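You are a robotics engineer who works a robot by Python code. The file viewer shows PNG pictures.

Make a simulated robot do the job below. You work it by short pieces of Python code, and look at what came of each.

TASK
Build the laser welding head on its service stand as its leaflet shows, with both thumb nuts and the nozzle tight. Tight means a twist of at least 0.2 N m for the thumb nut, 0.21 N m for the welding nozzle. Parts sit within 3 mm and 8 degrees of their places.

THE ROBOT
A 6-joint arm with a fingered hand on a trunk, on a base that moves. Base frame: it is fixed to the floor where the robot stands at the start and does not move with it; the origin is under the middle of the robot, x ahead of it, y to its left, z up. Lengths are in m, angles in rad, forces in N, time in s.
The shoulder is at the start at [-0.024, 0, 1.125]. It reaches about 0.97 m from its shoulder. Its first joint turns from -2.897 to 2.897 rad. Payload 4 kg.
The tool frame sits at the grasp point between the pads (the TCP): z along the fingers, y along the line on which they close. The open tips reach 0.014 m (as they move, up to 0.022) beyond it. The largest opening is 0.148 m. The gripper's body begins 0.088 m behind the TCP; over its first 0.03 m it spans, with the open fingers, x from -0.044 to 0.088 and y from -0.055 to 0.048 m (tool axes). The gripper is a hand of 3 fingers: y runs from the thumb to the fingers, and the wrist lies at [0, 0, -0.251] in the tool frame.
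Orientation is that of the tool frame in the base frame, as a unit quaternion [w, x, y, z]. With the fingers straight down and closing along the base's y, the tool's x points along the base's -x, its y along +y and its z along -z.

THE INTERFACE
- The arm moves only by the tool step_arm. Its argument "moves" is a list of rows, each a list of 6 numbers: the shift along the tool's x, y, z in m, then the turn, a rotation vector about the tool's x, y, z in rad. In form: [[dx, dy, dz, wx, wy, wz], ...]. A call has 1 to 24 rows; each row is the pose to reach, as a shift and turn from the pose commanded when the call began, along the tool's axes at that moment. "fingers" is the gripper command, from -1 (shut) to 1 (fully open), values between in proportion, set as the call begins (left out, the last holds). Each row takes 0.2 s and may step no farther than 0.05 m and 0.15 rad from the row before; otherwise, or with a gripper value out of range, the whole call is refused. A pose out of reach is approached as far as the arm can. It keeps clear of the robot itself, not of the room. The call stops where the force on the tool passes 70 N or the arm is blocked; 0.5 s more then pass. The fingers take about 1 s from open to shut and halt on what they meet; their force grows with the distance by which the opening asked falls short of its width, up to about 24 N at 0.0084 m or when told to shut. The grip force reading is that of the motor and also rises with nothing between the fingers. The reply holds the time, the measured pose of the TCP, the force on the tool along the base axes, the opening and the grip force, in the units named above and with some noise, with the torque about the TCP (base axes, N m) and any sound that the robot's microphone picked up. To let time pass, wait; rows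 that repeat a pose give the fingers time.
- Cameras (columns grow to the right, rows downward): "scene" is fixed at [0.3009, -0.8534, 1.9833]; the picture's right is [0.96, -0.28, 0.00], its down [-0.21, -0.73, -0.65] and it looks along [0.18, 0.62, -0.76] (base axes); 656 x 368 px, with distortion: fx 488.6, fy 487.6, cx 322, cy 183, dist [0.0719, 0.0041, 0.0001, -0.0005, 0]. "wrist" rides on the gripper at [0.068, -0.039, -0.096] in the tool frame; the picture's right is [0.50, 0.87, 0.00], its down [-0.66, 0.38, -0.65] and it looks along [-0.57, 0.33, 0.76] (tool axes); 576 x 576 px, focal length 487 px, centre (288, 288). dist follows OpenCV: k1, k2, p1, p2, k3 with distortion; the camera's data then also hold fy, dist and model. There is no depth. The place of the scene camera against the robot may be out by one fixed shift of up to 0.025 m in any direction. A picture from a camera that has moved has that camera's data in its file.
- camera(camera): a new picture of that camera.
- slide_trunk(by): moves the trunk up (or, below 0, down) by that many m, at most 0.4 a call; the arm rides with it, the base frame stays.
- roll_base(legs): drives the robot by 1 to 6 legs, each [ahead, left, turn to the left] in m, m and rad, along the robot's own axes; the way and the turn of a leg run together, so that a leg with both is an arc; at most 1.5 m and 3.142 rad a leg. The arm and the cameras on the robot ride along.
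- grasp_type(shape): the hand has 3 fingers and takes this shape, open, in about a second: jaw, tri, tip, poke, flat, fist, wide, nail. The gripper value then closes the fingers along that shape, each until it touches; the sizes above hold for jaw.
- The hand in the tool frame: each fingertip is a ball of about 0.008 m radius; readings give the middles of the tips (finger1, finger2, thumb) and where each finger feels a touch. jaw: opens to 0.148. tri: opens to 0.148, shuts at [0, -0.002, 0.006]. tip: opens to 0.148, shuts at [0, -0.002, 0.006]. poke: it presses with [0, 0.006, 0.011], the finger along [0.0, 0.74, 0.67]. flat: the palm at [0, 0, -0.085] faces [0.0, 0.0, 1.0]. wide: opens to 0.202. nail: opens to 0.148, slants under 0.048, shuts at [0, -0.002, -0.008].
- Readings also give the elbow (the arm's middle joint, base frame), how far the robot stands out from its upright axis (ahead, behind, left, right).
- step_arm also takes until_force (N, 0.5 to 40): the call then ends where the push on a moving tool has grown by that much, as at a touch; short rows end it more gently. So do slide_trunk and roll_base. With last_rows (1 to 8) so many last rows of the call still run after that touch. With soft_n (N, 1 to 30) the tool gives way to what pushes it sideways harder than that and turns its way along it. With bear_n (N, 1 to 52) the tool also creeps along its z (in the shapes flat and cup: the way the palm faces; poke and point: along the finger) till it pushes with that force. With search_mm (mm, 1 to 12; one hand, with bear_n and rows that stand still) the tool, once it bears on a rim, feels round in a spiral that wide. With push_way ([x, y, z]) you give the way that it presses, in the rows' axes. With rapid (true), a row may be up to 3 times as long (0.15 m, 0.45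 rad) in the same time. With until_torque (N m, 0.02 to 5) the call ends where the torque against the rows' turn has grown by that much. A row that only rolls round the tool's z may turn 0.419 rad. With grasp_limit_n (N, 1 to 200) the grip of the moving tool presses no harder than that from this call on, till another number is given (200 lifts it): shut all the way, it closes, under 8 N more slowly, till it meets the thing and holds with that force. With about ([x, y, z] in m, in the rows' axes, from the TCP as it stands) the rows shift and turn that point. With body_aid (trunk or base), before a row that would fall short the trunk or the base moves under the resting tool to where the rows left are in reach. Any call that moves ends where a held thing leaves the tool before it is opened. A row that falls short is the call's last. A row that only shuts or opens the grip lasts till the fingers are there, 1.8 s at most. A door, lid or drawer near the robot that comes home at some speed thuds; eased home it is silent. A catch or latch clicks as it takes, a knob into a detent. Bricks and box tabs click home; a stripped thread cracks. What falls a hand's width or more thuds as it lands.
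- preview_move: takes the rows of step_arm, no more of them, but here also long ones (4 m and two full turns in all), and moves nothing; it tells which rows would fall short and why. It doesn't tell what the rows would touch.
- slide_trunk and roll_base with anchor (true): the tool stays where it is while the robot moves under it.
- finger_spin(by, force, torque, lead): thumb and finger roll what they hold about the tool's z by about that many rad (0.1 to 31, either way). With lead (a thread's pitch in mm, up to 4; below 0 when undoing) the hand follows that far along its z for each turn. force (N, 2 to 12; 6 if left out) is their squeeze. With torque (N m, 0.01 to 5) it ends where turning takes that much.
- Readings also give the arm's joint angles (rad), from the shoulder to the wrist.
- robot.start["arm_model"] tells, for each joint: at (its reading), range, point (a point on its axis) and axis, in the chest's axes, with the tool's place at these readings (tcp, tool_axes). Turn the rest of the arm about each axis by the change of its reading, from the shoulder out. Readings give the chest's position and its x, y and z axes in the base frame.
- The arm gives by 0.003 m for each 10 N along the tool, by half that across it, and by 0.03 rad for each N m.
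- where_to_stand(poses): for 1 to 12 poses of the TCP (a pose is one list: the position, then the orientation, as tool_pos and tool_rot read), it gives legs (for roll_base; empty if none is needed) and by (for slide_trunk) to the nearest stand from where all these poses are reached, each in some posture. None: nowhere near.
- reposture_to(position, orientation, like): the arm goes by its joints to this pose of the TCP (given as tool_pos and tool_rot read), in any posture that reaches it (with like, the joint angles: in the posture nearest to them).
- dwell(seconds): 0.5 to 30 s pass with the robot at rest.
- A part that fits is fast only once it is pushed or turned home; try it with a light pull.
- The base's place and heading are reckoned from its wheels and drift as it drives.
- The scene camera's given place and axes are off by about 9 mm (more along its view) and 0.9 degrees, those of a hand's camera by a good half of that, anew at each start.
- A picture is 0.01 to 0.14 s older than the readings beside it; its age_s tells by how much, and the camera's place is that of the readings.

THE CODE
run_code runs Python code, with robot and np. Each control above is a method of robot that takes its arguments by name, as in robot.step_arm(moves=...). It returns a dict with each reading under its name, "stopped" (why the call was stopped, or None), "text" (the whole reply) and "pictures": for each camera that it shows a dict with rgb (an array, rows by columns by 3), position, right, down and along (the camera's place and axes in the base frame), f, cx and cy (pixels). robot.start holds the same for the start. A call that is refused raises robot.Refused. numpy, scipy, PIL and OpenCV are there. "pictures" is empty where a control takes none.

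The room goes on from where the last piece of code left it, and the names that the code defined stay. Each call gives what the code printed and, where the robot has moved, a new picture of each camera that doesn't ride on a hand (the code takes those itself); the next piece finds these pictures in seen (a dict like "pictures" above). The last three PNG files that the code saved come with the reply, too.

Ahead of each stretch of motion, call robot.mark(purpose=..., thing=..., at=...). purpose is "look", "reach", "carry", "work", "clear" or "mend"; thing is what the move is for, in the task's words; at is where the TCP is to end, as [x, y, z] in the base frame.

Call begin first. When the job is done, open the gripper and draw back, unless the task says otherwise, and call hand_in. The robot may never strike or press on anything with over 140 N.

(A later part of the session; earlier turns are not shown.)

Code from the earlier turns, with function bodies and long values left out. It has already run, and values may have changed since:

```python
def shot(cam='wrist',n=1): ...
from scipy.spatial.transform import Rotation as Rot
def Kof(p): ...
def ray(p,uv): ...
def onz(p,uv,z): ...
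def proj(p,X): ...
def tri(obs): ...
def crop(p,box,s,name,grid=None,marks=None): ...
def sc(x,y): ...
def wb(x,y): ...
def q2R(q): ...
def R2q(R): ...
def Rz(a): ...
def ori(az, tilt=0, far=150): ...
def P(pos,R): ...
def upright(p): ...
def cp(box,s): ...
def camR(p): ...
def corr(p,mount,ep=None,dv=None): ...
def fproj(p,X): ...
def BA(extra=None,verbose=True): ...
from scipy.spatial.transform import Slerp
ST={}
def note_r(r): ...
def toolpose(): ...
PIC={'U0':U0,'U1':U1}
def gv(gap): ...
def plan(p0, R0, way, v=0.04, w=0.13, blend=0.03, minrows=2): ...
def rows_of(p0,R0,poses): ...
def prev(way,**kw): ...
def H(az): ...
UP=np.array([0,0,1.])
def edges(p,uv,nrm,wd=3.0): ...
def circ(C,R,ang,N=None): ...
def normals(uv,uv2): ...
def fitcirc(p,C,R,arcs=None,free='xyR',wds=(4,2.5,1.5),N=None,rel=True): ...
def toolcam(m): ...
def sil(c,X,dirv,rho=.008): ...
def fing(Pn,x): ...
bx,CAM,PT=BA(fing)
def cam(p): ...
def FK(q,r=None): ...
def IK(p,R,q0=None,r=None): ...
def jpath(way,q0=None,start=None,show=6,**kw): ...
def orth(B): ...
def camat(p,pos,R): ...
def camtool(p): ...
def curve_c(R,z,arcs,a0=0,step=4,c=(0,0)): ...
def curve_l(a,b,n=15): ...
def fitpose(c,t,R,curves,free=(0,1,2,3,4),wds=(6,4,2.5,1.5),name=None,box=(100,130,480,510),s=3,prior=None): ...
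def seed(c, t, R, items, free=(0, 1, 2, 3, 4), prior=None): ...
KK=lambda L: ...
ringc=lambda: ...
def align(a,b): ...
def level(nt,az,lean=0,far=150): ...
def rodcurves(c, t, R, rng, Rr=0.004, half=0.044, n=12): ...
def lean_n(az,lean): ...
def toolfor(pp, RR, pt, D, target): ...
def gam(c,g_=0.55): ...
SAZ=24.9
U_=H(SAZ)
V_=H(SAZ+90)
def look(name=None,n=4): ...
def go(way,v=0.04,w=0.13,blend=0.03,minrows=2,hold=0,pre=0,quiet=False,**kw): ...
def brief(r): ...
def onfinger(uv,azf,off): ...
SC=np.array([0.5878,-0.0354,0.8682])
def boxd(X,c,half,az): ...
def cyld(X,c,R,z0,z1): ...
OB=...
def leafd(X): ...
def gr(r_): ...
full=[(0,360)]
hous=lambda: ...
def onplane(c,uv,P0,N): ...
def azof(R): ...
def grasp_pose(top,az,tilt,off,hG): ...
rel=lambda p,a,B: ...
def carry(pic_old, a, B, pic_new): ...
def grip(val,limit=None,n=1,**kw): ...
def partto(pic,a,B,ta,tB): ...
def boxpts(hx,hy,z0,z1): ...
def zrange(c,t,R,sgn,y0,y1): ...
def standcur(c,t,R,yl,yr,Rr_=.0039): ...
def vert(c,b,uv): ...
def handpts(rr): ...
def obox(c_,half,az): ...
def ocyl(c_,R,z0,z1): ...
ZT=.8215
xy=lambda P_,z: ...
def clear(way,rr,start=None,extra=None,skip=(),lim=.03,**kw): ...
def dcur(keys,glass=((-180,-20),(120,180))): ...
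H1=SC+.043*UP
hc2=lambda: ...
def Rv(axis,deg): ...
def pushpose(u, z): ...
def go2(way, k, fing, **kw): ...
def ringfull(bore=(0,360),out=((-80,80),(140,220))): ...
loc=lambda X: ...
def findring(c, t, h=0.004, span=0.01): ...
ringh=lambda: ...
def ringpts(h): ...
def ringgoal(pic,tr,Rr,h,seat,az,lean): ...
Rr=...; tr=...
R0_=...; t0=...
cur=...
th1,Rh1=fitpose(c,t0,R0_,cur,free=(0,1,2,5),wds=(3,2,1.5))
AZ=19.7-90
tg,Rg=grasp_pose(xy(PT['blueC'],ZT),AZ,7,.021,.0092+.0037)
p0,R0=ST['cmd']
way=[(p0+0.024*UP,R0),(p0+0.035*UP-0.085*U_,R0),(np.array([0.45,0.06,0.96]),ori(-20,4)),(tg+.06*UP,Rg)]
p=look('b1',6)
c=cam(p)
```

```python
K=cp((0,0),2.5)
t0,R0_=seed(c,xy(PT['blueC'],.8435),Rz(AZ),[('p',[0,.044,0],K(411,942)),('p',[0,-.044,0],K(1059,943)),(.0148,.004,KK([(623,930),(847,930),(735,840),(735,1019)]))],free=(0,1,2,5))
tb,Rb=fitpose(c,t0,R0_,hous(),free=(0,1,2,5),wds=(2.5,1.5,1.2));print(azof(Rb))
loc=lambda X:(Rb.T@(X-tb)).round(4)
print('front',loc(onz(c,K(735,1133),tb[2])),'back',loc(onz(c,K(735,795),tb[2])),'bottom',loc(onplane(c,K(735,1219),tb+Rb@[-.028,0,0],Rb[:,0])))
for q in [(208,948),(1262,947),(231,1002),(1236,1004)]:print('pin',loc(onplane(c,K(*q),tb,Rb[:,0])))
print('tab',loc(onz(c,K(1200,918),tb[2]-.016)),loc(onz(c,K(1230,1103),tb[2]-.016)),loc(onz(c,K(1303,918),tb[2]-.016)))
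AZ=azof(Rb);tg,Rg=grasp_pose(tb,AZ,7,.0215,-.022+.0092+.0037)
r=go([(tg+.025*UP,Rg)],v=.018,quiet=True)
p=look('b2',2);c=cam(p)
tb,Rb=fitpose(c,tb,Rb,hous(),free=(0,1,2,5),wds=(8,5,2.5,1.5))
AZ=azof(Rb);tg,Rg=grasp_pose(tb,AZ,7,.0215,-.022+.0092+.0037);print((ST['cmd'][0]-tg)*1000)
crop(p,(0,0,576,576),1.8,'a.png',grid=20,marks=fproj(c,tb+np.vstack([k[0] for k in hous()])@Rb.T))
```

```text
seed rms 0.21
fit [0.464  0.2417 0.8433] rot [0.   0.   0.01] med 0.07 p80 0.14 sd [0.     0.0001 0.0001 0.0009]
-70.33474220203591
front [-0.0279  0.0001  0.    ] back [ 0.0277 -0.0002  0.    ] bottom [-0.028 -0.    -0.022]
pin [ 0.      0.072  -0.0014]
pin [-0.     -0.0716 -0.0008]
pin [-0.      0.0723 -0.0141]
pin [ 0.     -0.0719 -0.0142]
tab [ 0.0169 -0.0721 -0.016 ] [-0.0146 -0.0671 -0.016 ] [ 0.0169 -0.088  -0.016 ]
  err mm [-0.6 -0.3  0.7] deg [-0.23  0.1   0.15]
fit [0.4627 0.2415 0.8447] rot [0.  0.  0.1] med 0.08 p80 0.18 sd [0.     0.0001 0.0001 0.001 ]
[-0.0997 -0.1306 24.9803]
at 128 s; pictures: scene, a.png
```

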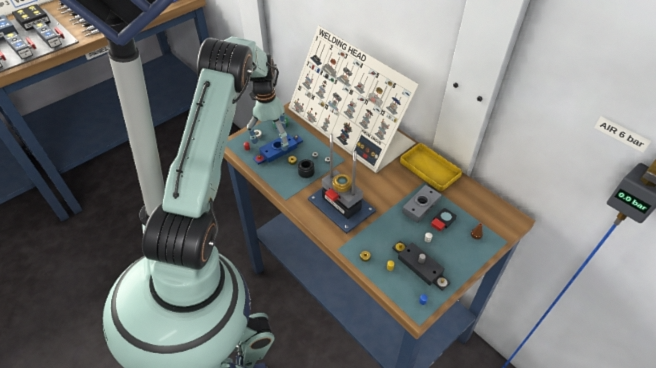

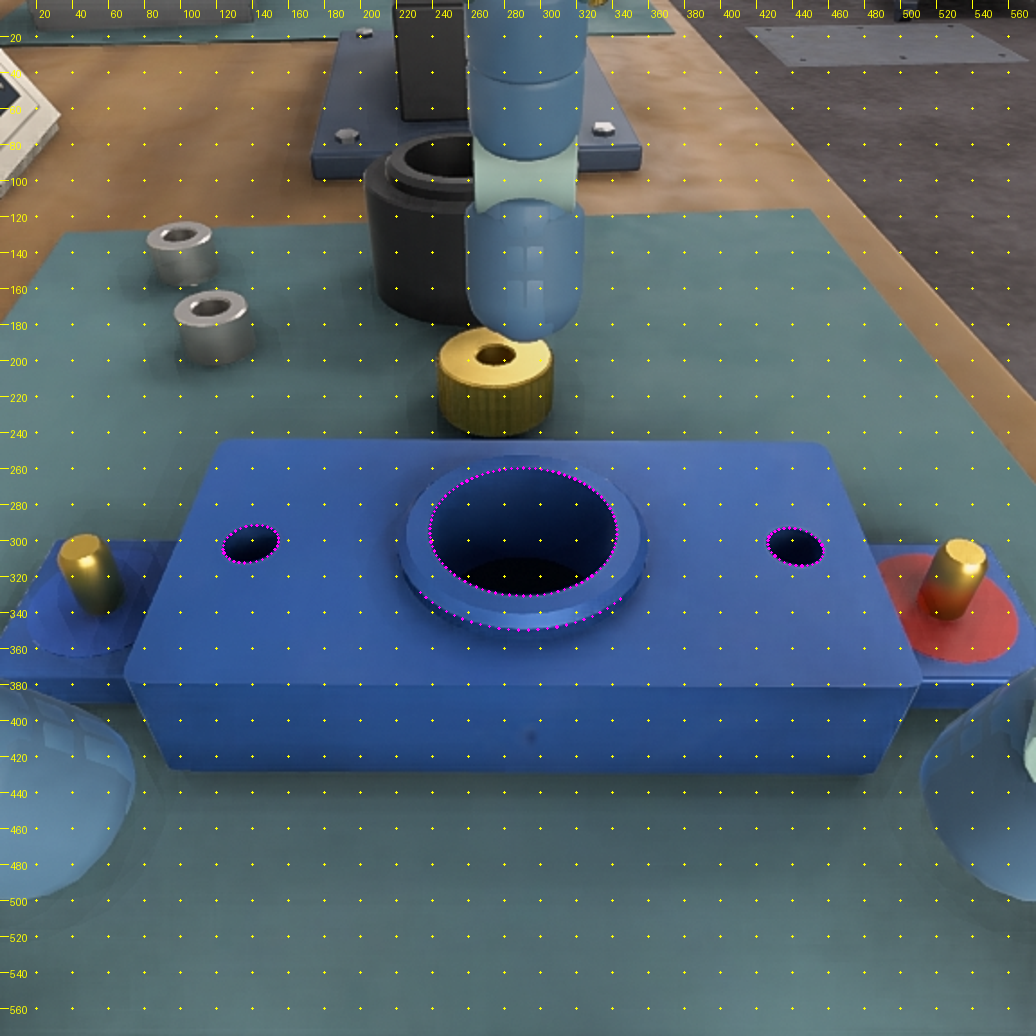

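```python
r=go([(tg-.003*UP,Rg)],v=.007,until_force=2.5)
p0,R0=ST['cmd']
if p0[2]<tg[2]+.003:
    r=go([(p0+.0004*UP,R0)],minrows=3,fingers=-1,grasp_limit_n=200)
    robot.mark(purpose='carry',thing='blue cooling block',at=[0.565,-0.046,0.948])
    if r['text'].count('-]')==0 and ', -,' not in r['text'] and 'touch: [-,' not in r['text'] and 'touch' in r['text']:
        r=go([(p0+.03*UP,R0)],v=.012,pre=3,grasp_limit_n=13)
p=look('b3',2);c=cam(p)
crop(p,(0,0,576,576),2,'a.png',grid=20)
```

```text
t: 130.0 | tool_pos: [0.4556, 0.2615, 0.8411] | force: [0.9, 0.4, -0.6] | moment: [0.02, -0.03, 0.03] | finger_gap: 0.1082 | finger_force: 0.0 | fingertips: [[0.0522, 0.0306, 0.0064], [-0.053, 0.0306, 0.0062], [-0.0002, -0.0606, 0.0062]] | touch: [[0.0569, 0.0269, 0.0152], -, -] | joint angles: [-1.087, 0.895, 0.0, 1.408, -0.272, 0.881, 1.449] | stopped in row 6: the force on the tool changed by as much as was asked; the commanded pose now lies on the row's line, as far along as the tool got
  err mm [ 1.5 -0.2  2.6] deg [-0.1   0.03  0.15]
t: 133.7 | tool_pos: [0.4554, 0.2619, 0.8408] | force: [-0.3, 2.6, 0.4] | moment: [0.04, 0.05, 0.01] | finger_gap: 0.0313 | finger_force: 0.1 | fingertips: [[0.0111, 0.0043, 0.0072], [-0.0548, 0.0317, 0.0051], [-0.0005, -0.0147, 0.007]] | touch: [[0.0044, 0.0076, 0.0077], [-0.0483, 0.0285, 0.0041], [-0.0062, -0.0103, 0.0074]] | joint angles: [-1.087, 0.895, 0.0, 1.408, -0.271, 0.881, 1.447]
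  err mm [ 1.4  0.1 -0.7] deg [-0.06  0.08  0.14]
t: 135.6 | tool_pos: [0.4565, 0.2629, 0.8725] | force: [-0.1, 0.1, -4.2] | moment: [0.16, 0.04, -0.04] | finger_gap: 0.0287 | finger_force: 13.8 | fingertips: [[0.0063, 0.001, 0.0069], [-0.0544, 0.0325, 0.0063], [0.0004, -0.0085, 0.0051]] | touch: [-, [-0.0496, 0.0294, 0.0055], -] | joint angles: [-1.091, 0.841, 0.0, 1.415, -0.26, 0.927, 1.435]
  err mm [ 2.1 -0.1  0.6] deg [ 0.1   0.08 -0.  ]
at 136 s; pictures: scene, a.png
```

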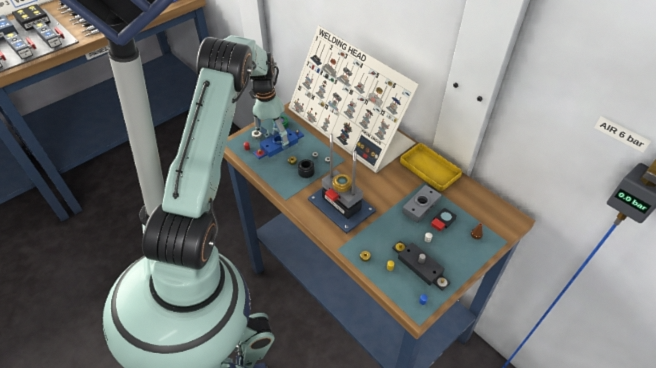

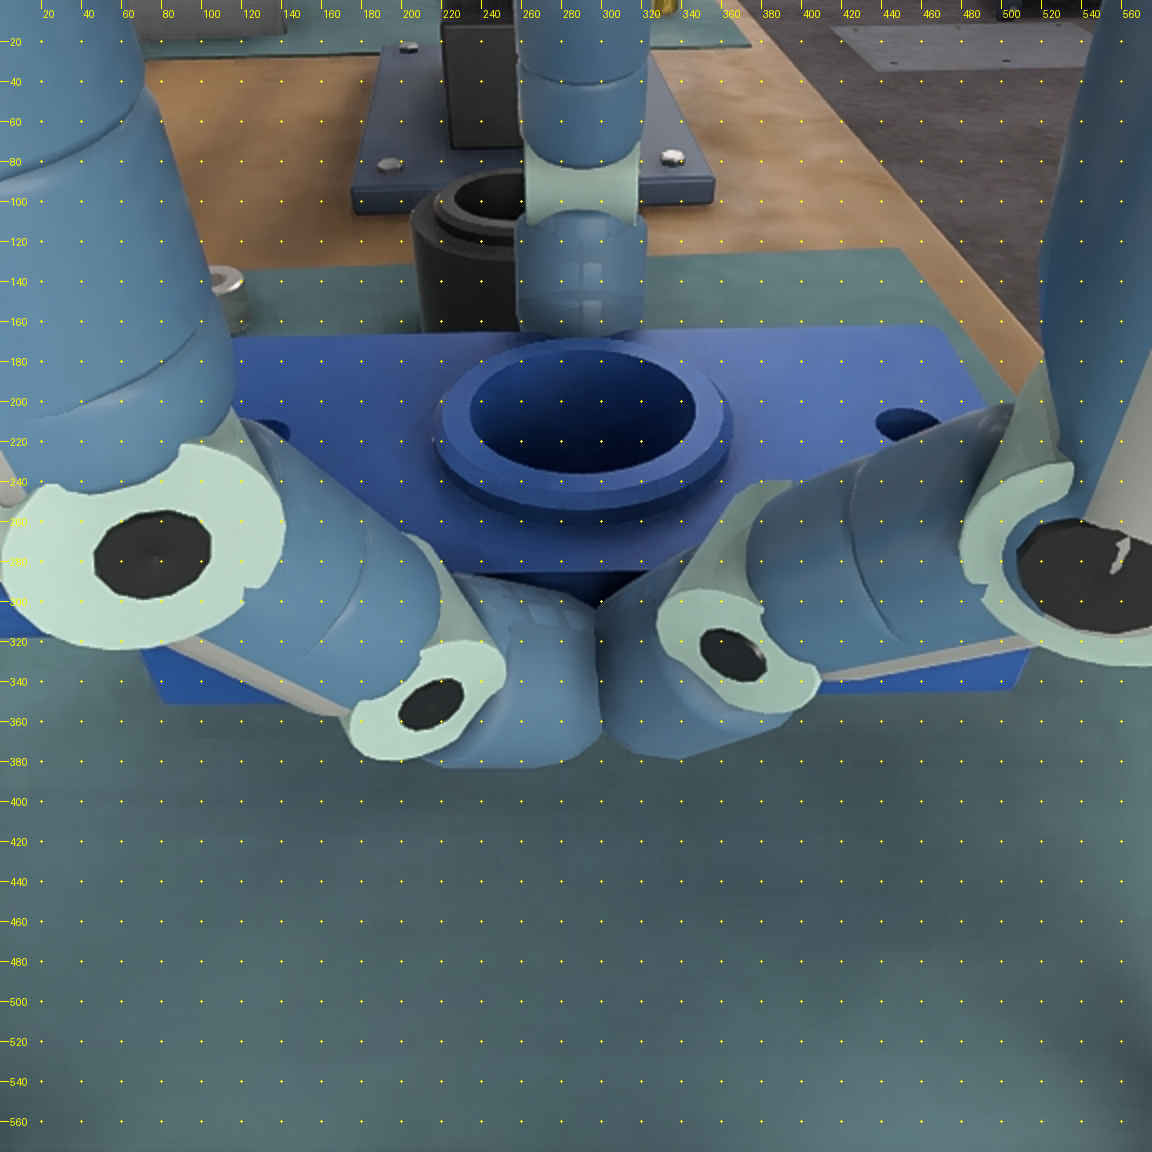

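```python
K=cp((0,0),2)
t0,R0_=seed(c,tb+.03*UP+.008*H(AZ),Rb,[(.0148,.004,KK([(470,412),(696,410),(583,349),(583,473)])),('l',[.0277,.05,0],[.0277,-.05,0],KK([(260,337),(900,325)])),('l',[-.028,.05,0],[-.028,-.05,0],KK([(480,571),(650,570)])),('l',[-.028,.05,-.022],[-.028,-.05,-.022],KK([(220,703),(900,690)])),('l',[-.028,-.0556,0],[.028,-.0556,0],KK([(945,335),(980,395)]))],free=(0,1,2,3,4,5))
bluec=lambda:[curve_c(.0148,.004,full),curve_c(.02,.0025,[(130,230)]),curve_l([.0277,.045,0],[.0277,.017,0],20),curve_l([.0277,-.05,0],[.0277,-.017,0],20),curve_l([-.028,.011,0],[-.028,-.008,0],12),curve_l([-.028,.052,-.022],[-.028,.042,-.022],10),curve_l([-.028,-.052,-.022],[-.028,-.03,-.022],15),curve_l([.007,-.0556,0],[.024,-.0556,0],12),curve_c(.0044,0,[(-50,130)],step=12,c=(0,-.044))]
tb,Rb=fitpose(c,t0,R0_,bluec(),free=(0,1,2,3,4,5),wds=(3,2,1.5),name='a.png',box=(0,100,576,400),s=2.6)
t_,R_=rel(p,tb,Rb);print(Rb[:,2],azof(Rb)-AZ,t_,t_@H(150),t_@H(60),np.degrees(np.arccos(-R_[2,2])))
BL=SC+.083*UP
a,B=partto(p,tb,Rb,BL,Rz(SAZ));clear(None,[.006,.063,.008],start=(a,B),lim=.02)
```

```text
seed rms 0.33
fit [0.4677 0.2337 0.8736] rot [ 0.15 -0.06  0.05] med 0.09 p80 0.22 sd [0.     0.0001 0.0001 0.0018 0.0013 0.0024]
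[0.0157 0.0047 0.9999] 0.6979751887294867 [-0.0263  0.0153  0.001 ] 0.030413316065340017 0.00011219889630161855 7.0038209057024
clear {'rodL': (8, 'palm', 0.0), 'rodR': (9, 'palm', 0.0), 'goldS': (3, 'f10', 0.0)}
at 136 s; pictures: a.png
```

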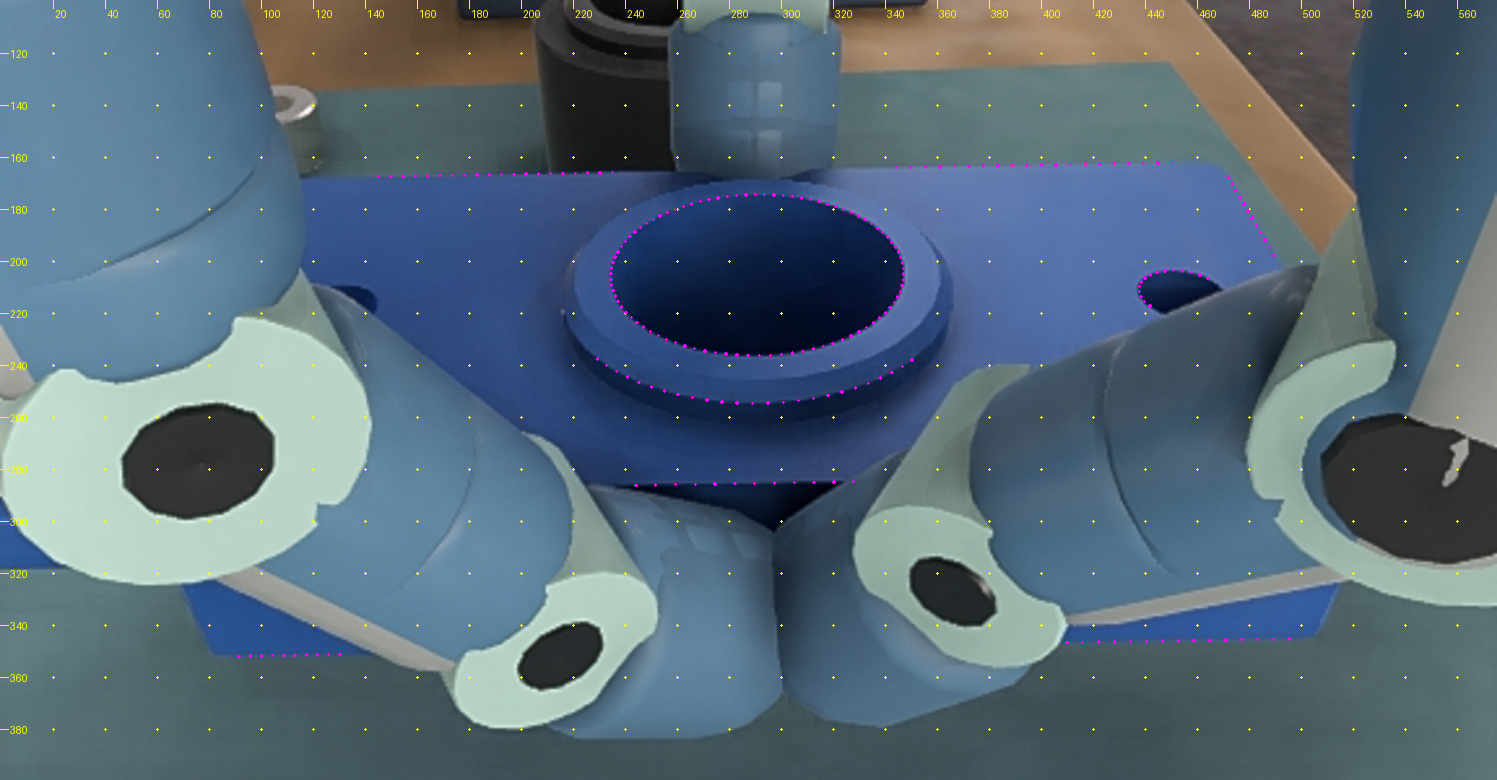

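```python
import inspect
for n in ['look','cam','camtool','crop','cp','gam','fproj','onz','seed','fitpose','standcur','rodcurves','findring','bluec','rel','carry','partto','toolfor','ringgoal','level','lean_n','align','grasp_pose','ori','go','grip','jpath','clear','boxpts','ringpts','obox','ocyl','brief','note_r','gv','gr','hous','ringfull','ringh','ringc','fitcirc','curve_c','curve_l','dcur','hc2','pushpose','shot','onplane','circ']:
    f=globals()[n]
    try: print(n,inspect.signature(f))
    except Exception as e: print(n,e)
print(list(OB.keys()) if isinstance(OB,dict) else OB)
print(ST)
print(tb,Rb)
```

```text
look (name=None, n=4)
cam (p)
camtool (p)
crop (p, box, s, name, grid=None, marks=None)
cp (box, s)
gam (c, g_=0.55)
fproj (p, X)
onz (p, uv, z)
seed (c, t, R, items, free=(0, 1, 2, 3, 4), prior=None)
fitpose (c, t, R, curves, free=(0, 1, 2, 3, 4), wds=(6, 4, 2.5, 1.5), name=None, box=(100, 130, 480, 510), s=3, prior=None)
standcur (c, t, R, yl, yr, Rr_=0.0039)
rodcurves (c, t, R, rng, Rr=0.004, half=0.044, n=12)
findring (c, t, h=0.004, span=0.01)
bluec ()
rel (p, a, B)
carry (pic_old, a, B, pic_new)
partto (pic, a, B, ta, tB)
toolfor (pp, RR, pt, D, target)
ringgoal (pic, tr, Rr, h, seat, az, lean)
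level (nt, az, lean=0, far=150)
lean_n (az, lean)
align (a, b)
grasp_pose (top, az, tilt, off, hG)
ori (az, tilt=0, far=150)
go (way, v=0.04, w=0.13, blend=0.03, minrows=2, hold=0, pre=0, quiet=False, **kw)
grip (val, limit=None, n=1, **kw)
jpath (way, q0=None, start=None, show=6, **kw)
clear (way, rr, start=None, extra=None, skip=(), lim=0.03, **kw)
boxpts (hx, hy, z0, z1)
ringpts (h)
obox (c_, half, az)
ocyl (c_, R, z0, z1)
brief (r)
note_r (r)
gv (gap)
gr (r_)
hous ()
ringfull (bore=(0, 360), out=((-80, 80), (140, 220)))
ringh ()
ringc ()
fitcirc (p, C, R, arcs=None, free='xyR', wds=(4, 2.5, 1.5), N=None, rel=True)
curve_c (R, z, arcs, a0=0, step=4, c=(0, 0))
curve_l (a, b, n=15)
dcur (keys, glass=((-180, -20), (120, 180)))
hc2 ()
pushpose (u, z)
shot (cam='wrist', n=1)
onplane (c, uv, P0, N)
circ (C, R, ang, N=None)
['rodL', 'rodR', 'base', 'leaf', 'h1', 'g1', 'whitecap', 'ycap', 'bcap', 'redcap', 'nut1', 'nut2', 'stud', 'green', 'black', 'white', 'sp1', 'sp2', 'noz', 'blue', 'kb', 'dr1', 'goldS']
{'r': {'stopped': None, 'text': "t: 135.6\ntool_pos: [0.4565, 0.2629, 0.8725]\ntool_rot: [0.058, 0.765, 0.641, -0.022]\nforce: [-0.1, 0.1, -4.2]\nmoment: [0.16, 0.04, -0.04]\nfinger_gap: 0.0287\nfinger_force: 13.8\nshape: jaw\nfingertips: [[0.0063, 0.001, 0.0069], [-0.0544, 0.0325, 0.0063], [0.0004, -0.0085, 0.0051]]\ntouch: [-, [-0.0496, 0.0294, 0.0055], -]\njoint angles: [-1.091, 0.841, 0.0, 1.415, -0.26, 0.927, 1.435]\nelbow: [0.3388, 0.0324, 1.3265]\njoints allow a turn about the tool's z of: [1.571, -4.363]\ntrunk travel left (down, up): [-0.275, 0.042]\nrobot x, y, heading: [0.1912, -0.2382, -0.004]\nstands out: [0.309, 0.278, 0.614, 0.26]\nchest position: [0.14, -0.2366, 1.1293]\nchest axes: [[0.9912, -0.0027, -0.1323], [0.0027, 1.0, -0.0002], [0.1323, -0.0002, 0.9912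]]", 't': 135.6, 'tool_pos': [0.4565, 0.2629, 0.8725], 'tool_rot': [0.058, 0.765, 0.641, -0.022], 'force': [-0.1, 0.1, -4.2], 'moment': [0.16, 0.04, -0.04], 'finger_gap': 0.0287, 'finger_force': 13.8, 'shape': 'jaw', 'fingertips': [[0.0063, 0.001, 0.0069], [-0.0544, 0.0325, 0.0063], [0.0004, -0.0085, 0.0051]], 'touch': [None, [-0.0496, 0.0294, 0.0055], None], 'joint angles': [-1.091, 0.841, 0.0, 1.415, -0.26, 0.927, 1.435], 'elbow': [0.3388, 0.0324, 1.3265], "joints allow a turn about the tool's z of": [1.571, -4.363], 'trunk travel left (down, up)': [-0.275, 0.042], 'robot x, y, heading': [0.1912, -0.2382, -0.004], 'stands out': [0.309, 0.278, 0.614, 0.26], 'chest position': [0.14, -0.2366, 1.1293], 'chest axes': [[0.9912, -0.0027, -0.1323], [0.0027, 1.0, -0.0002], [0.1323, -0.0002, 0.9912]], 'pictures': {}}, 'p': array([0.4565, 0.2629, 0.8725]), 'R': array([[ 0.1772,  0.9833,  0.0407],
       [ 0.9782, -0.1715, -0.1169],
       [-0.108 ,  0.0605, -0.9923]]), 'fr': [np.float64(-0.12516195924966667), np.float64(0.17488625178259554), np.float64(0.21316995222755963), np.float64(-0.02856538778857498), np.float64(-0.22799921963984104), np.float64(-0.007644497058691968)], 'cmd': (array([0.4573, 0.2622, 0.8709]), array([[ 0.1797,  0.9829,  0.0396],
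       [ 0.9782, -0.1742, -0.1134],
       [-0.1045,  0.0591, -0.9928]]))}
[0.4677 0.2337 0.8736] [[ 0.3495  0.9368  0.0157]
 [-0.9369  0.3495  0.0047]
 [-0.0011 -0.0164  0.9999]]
at 136 s; pictures: none, as the robot has not moved
```

```python
p=PIC['b3'];c=cam(p)
crop(gam(c),(0,0,576,576),1.6,'a.png',grid=40)
t_,R_=rel(p,tb,Rb);print(t_,R_)
OB.pop('blue',None)
bp=np.vstack([boxpts(.028,.056,-.022,0),boxpts(.012,.088,-.022,-.012)])@R_.T+t_
BLh=SC+UP*(1.0795-SC[2]+.04+.022)-.02*U_
hp,hR=partto(p,tb,Rb,BLh,Rz(SAZ))
print(hp,hR,azof(Rb[:,0]))
# path: rise while turning, then in
def mid(f,pos):
    sl=Slerp([0,1],Rot.from_matrix([ST['cmd'][1],hR]));return (np.array(pos),sl(f).as_matrix())
p0=ST['cmd'][0]
way=[mid(.0,p0+[0,0,.04]),mid(.45,[.47,.19,1.06]),mid(.85,[.51,.03,1.145]),(hp,hR)]
jpath(way)
clear(way,.035,extra=bp,lim=.06)
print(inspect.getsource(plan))
```

```text
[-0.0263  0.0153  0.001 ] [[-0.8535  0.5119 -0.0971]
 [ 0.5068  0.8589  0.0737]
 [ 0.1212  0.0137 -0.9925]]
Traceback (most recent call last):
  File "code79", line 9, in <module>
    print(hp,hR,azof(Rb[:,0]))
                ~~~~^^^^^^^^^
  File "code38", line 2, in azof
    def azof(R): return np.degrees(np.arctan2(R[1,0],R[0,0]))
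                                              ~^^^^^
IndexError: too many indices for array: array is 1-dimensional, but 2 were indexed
at 136 s; pictures: a.png
```

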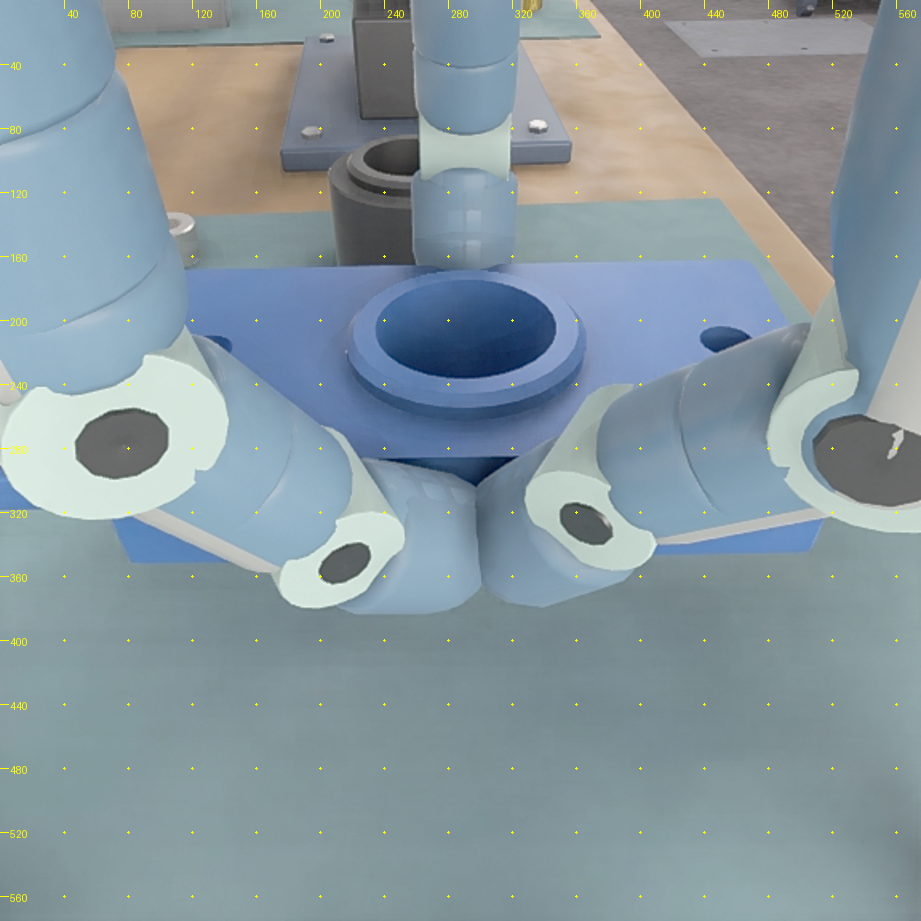

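```python
print(hp,hR,azof(Rb))
def mid(f,pos,Ra=None,Rb_=None):
    sl=Slerp([0,1],Rot.from_matrix([ST['cmd'][1] if Ra is None else Ra,hR if Rb_ is None else Rb_]));return (np.array(pos),sl(f).as_matrix())
p0=ST['cmd'][0]
way=[mid(.0,p0+[0,0,.04]),mid(.45,[.47,.19,1.06]),mid(.85,[.51,.03,1.145]),(hp,hR)]
jpath(way)
clear(way,.035,extra=bp,lim=.06)
```

```text
[ 0.542  -0.0563  1.1388] [[-0.9897  0.098   0.1041]
 [ 0.105   0.9924  0.0635]
 [-0.0971  0.0737 -0.9925]] -69.54063620349935
rows 16 bad 0 min|j5| 0.93 max step [0.11 0.08 0.   0.07 0.04 0.03 0.23] end [-0.49 -0.08  0.    1.96 -0.06  1.02 -0.96]
clear {'rodL': (26, 'part', 11.5), 'rodR': (40, 'part', 16.0), 'redcap': (42, 'th0', 0.0), 'nut1': (27, 'part', 0.0), 'green': (42, 'f10', 0.0), 'white': (46, 'th0', 0.0), 'sp1': (57, 'part', 0.0)}
at 136 s; pictures: none, as the robot has not moved
```

```python
robot.mark(purpose='carry',thing='blue block',at=hp.tolist())
way=[mid(.0,p0+[0,0,.04]),mid(.45,[.47,.19,1.07]),mid(.85,[.51,.03,1.15]),(hp,hR)]
r=go(way,v=.035,w=.11)
p=look('b4');c=cam(p)
t1,R1=carry(PIC['b3'],tb,Rb,p)
tb4,Rb4=fitpose(gam(c),t1,R1,bluec(),free=(0,1,2,3,4,5),name='b.png',box=(40,120,560,400),s=2.5)
print(rel(p,tb4,Rb4)[0],t_)
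crop(gam(c),(0,0,576,576),1.8,'a.png',grid=40,marks=np.vstack([fproj(c,SC+s*.044*V_+UP*z) for s in(1,-1) for z in np.linspace(0,.2113,12)]))
```

```text
t: 139.8 | tool_pos: [0.5404, -0.0542, 1.142] | force: [0.4, -0.8, -2.8] | moment: [-0.02, 0.07, 0.0] | finger_gap: 0.0289 | finger_force: 13.7 | fingertips: [[0.0063, 0.001, 0.0069], [-0.0544, 0.0325, 0.0063], [0.0004, -0.0085, 0.0051]] | touch: [-, [-0.0498, 0.0285, 0.0049], -] | joint angles: [-0.499, -0.082, 0.0, 1.962, -0.07, 1.021, -0.942]
  err mm [-2.   1.2  2.5] deg [-0.02 -0.18 -0.31]
fit [ 0.5665 -0.043   1.1438] rot [-0.27 -0.08 -0.28] med 0.1 p80 0.19 sd [0.0001 0.0001 0.0001 0.0011 0.0012 0.0017]
[-0.0263  0.0153  0.0011] [-0.0263  0.0153  0.001 ]
at 140 s; pictures: scene, b.png, a.png
```

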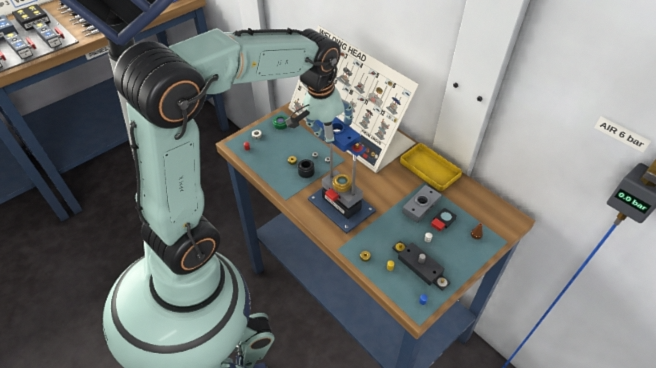

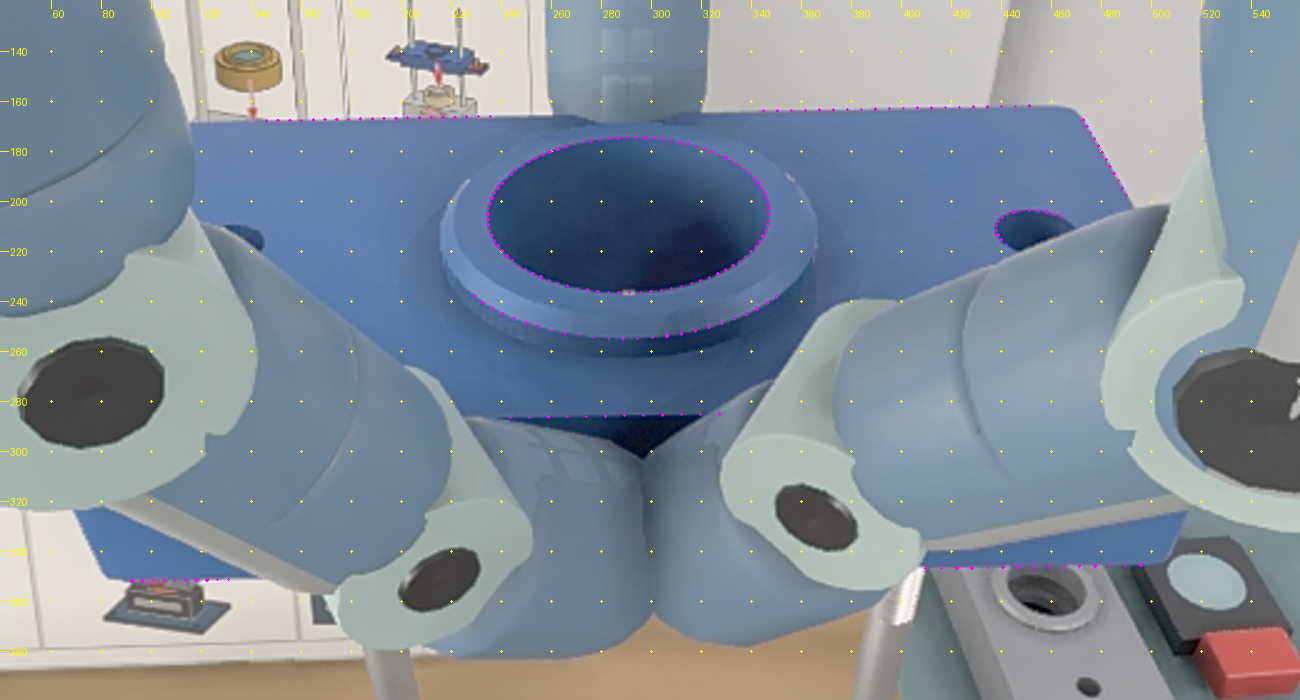

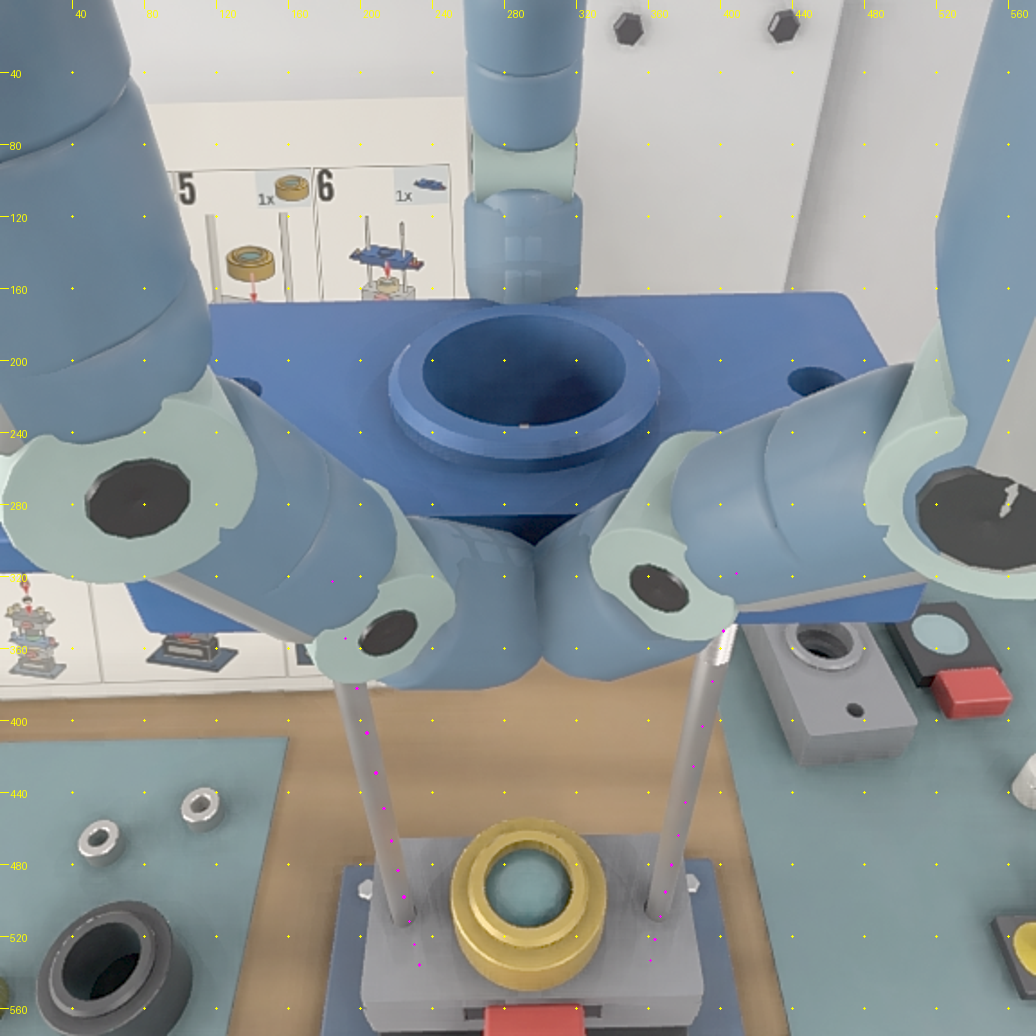

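```python
ts,Rs=seed(c,SC,Rz(SAZ),[('l',[0,.044,.05],[0,.044,.2],[(351/1.8,690/1.8),(401/1.8,905/1.8)]),('l',[0,-.044,.05],[0,-.044,.2],[(711/1.8,675/1.8),(660/1.8,900/1.8)])],free=(0,1,2,3,4),prior=[.003,.003,.003,.01,.01,.01])
print(ts,Rs[:,2])
ts,Rs=fitpose(c,ts,Rs,standcur(c,ts,Rs,[(385,500)],[(375,500)]),free=(0,1,2,3,4),prior=[.003,.003,.003,.01,.01,.01],name='b.png',box=(160,330,440,576),s=4)
print(ts-SC,Rs[:,2],'tips',ts+Rs@[0,0,.2113])
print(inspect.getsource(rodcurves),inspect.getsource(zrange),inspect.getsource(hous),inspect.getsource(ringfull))
```

```text
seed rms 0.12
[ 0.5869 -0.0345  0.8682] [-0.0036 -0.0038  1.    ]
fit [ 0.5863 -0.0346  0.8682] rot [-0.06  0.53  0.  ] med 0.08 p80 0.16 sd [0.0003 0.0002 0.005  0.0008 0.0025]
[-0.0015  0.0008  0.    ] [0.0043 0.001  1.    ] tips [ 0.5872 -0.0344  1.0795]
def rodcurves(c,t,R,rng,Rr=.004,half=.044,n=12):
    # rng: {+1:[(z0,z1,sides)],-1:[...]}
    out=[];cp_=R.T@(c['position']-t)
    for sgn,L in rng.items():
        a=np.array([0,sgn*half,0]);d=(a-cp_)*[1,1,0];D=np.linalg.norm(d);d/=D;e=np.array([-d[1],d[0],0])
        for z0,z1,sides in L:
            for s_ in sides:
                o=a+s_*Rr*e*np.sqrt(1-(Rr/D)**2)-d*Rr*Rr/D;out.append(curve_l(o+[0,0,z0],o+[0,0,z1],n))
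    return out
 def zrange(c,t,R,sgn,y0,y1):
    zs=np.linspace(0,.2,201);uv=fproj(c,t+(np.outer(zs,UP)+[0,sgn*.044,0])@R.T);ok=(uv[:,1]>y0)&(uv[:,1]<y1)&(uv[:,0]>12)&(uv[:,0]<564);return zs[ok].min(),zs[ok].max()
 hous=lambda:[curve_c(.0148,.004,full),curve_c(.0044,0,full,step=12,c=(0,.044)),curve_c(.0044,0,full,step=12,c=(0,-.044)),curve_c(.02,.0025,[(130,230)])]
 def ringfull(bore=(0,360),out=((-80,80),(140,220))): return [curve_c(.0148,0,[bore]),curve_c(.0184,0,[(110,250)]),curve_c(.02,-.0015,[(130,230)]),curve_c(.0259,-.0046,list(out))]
at 140 s; pictures: b.png
```

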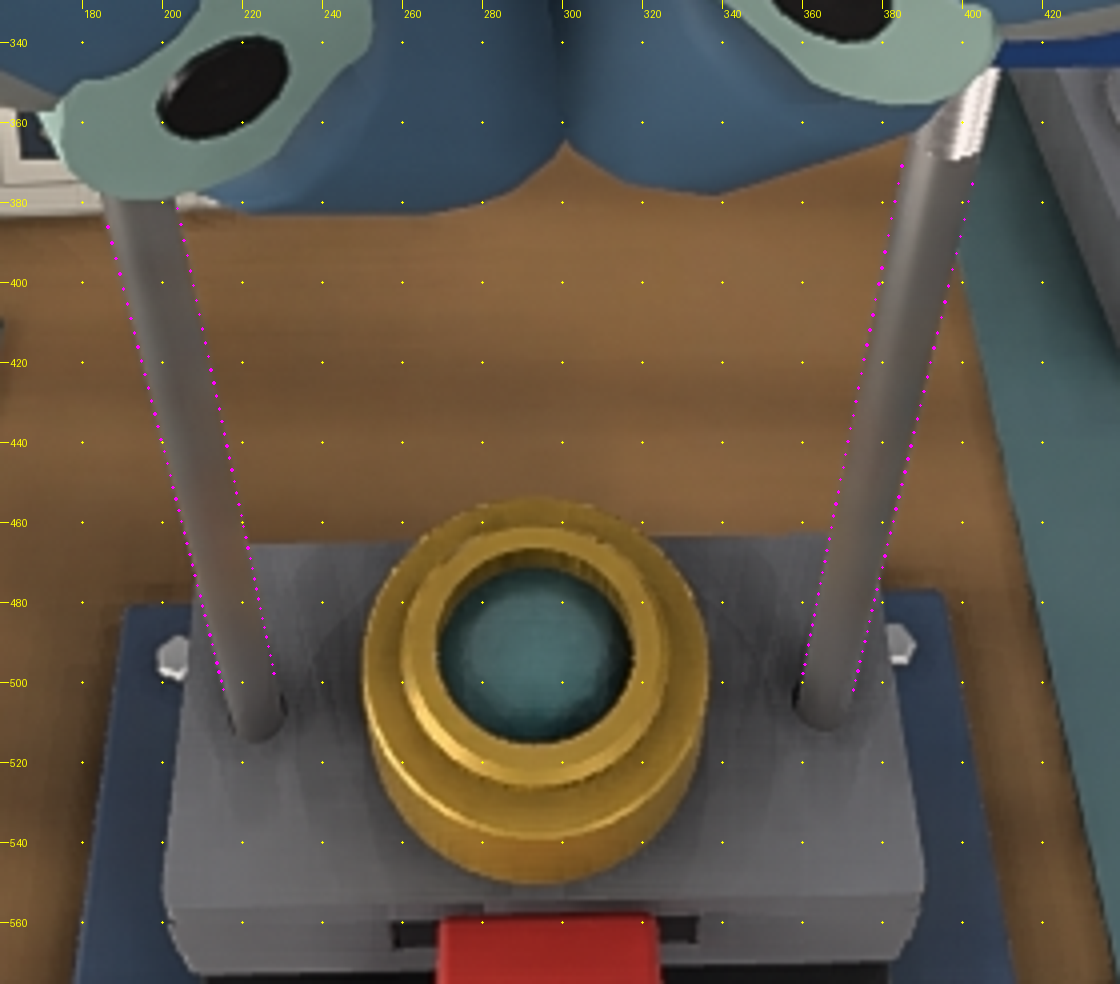

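```python
cur=standcur(c,ts,Rs,[(385,500)],[(375,500)])+[curve_l([.028,.042,.043],[.028,.028,.043],12),curve_l([.028,-.042,.043],[.028,-.028,.043],12),curve_l([-.028,.05,.043],[-.028,-.05,.043],40)]
ts2,Rs2=fitpose(gam(c),ts,Rs,cur,free=(0,1,2,3,4,5),prior=[.003,.003,.003,.01,.01,.02],wds=(4,2.5,1.5),name='b.png',box=(160,330,440,576),s=4)
print(ts2-SC,Rs2[:,2],azof(Rs2),'tips',ts2+Rs2@[0,0,.2113])
print(tb4,azof(Rb4),Rb4[:,2])
```

```text
fit [ 0.5865 -0.0344  0.8706] rot [ 0.01 -0.1  -0.04] med 0.09 p80 0.24 sd [0.0003 0.0002 0.0005 0.0009 0.0026 0.0024]
[-0.0013  0.001   0.0024] [0.0028 0.0001 1.    ] 24.86244455292302 tips [ 0.5871 -0.0344  1.0819]
[ 0.5665 -0.043   1.1438] 24.31223915655633 [-0.0063  0.004   1.    ]
at 140 s; pictures: b.png
```

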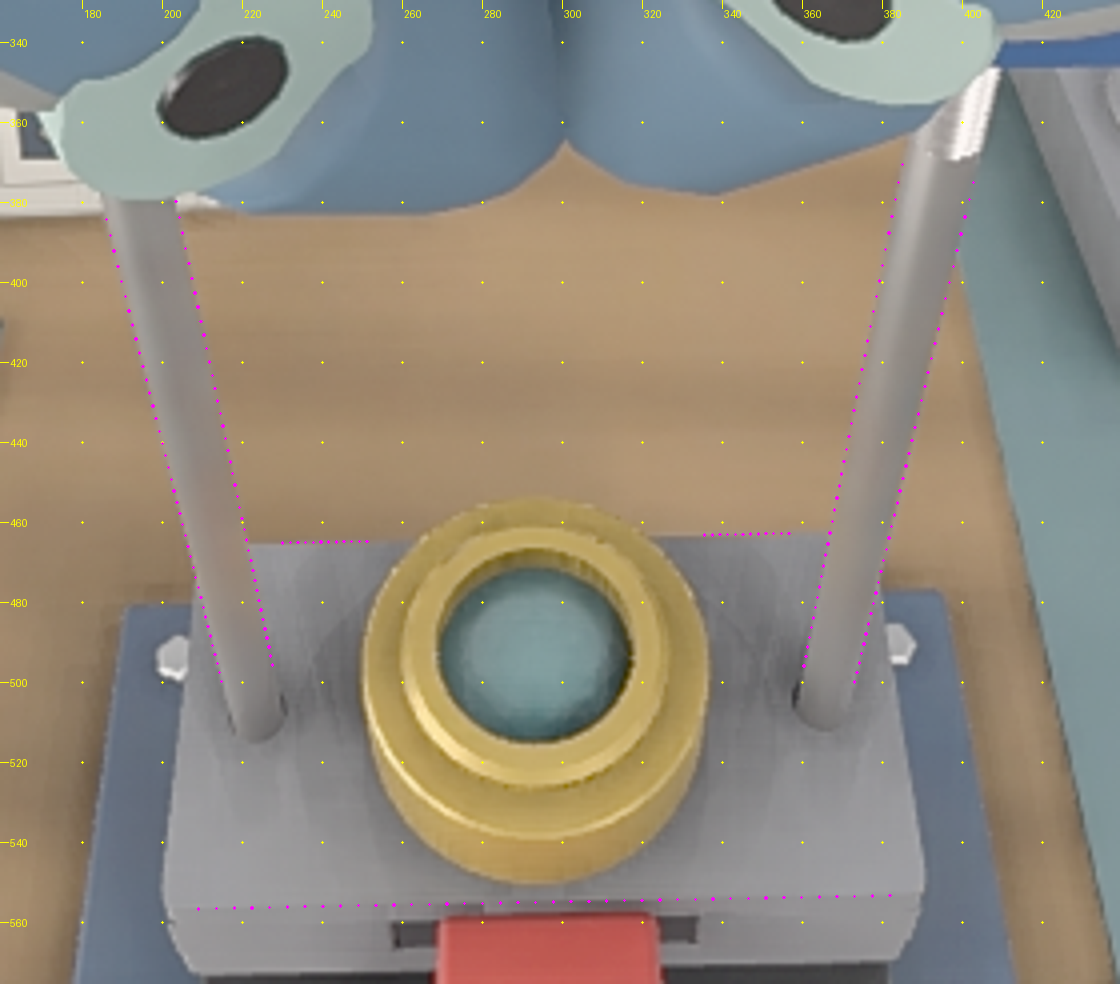

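```python
tips=np.array([.5871,-.0344,1.081]);Bst=Rz(24.86)
g=lambda z:partto(p,tb4,Rb4,np.array([tips[0],tips[1],z]),Bst)
robot.mark(purpose='carry',thing='blue block',at=g(SC[2]+.083)[0].tolist())
r=go([g(tips[2]+.022+.016),g(tips[2]+.022+.006)],v=.012,blend=.008)
r=go([g(tips[2]+.022-.014)],v=.004,until_force=3)
print(r['stopped'])
```

```text
t: 141.3 | tool_pos: [0.5587, -0.0483, 1.1059] | force: [-0.8, 0.9, -4.0] | moment: [-0.04, 0.11, 0.0] | finger_gap: 0.0289 | finger_force: 12.5 | fingertips: [[0.0063, 0.001, 0.0069], [-0.0544, 0.0325, 0.0063], [0.0004, -0.0085, 0.0051]] | touch: [-, [-0.0503, 0.0295, 0.0045], -] | joint angles: [-0.483, 0.005, 0.0, 1.963, -0.063, 0.932, -0.963]
  err mm [ 0.1 -1.2 -0.7] deg [-0.05 -0.13 -0.02]
t: 143.2 | tool_pos: [0.5601, -0.047, 1.0841] | force: [-0.7, -0.2, -4.3] | moment: [-0.08, 0.1, -0.01] | finger_gap: 0.0289 | finger_force: 13.1 | fingertips: [[0.0063, 0.001, 0.0069], [-0.0544, 0.0325, 0.0063], [0.0004, -0.0085, 0.0051]] | touch: [-, [-0.0503, 0.029, 0.006], -] | joint angles: [-0.48, 0.03, 0.0, 1.998, -0.065, 0.873, -0.962]
  err mm [ 0.6 -0.4 -1.7] deg [-0.17 -0.05 -0.03]
None
at 143 s; pictures: scene
```

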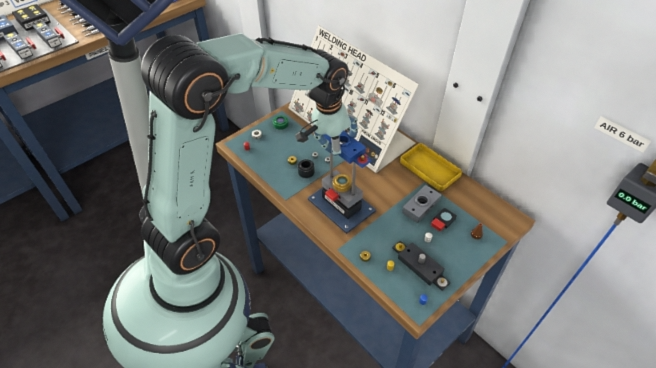

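```python
gl=partto(p,tb4,Rb4,np.array([.5872,-.0346,SC[2]+.083-.003]),Bst)
jpath([gl]);clear([gl],.035,skip=('goldS',))
r=go([gl],v=.006,until_force=7)
print(r['stopped'])
p5=look('b5');c=cam(p5)
t1,R1=carry(PIC['b4'],tb4,Rb4,p5);print(t1-SC,R1[:,2])
crop(gam(c),(0,0,576,576),1.8,'a.png',grid=40)
```

```text
rows 6 bad 0 min|j5| 0.48 max step [0.01 0.06 0.   0.04 0.01 0.09 0.  ] end [-0.46  0.27  0.    2.15 -0.09  0.48 -0.95]
clear {'rodL': (7, 'palm', 4.0), 'rodR': (10, 'palm', 6.0), 'h1': (23, 'th0', 6.0), 'dr1': (22, 'th0', 6.0)}
t: 150.2 | tool_pos: [0.5608, -0.0476, 0.9492] | force: [0.6, -0.5, -0.6] | moment: [-0.04, 0.08, -0.02] | finger_gap: 0.0292 | finger_force: 13.1 | fingertips: [[0.006, 0.0016, 0.0049], [-0.0544, 0.0325, 0.0063], [0.0001, -0.0086, 0.0041]] | touch: [-, [-0.0506, 0.0293, 0.0048], -] | joint angles: [-0.457, 0.262, 0.0, 2.145, -0.091, 0.496, -0.956] | stopped in row 2: the force on the tool changed by as much as was asked; the commanded pose now lies on the row's line, as far along as the tool got
  err mm [ 1.3 -0.4  3.7] deg [-0.1  -0.07  0.4 ]
stopped in row 2: the force on the tool changed by as much as was asked; the commanded pose now lies on the row's line, as far along as the tool got
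[-0.0002  0.0007  0.0836] [-0.0012  0.0017  1.    ]
at 150 s; pictures: scene, a.png
```

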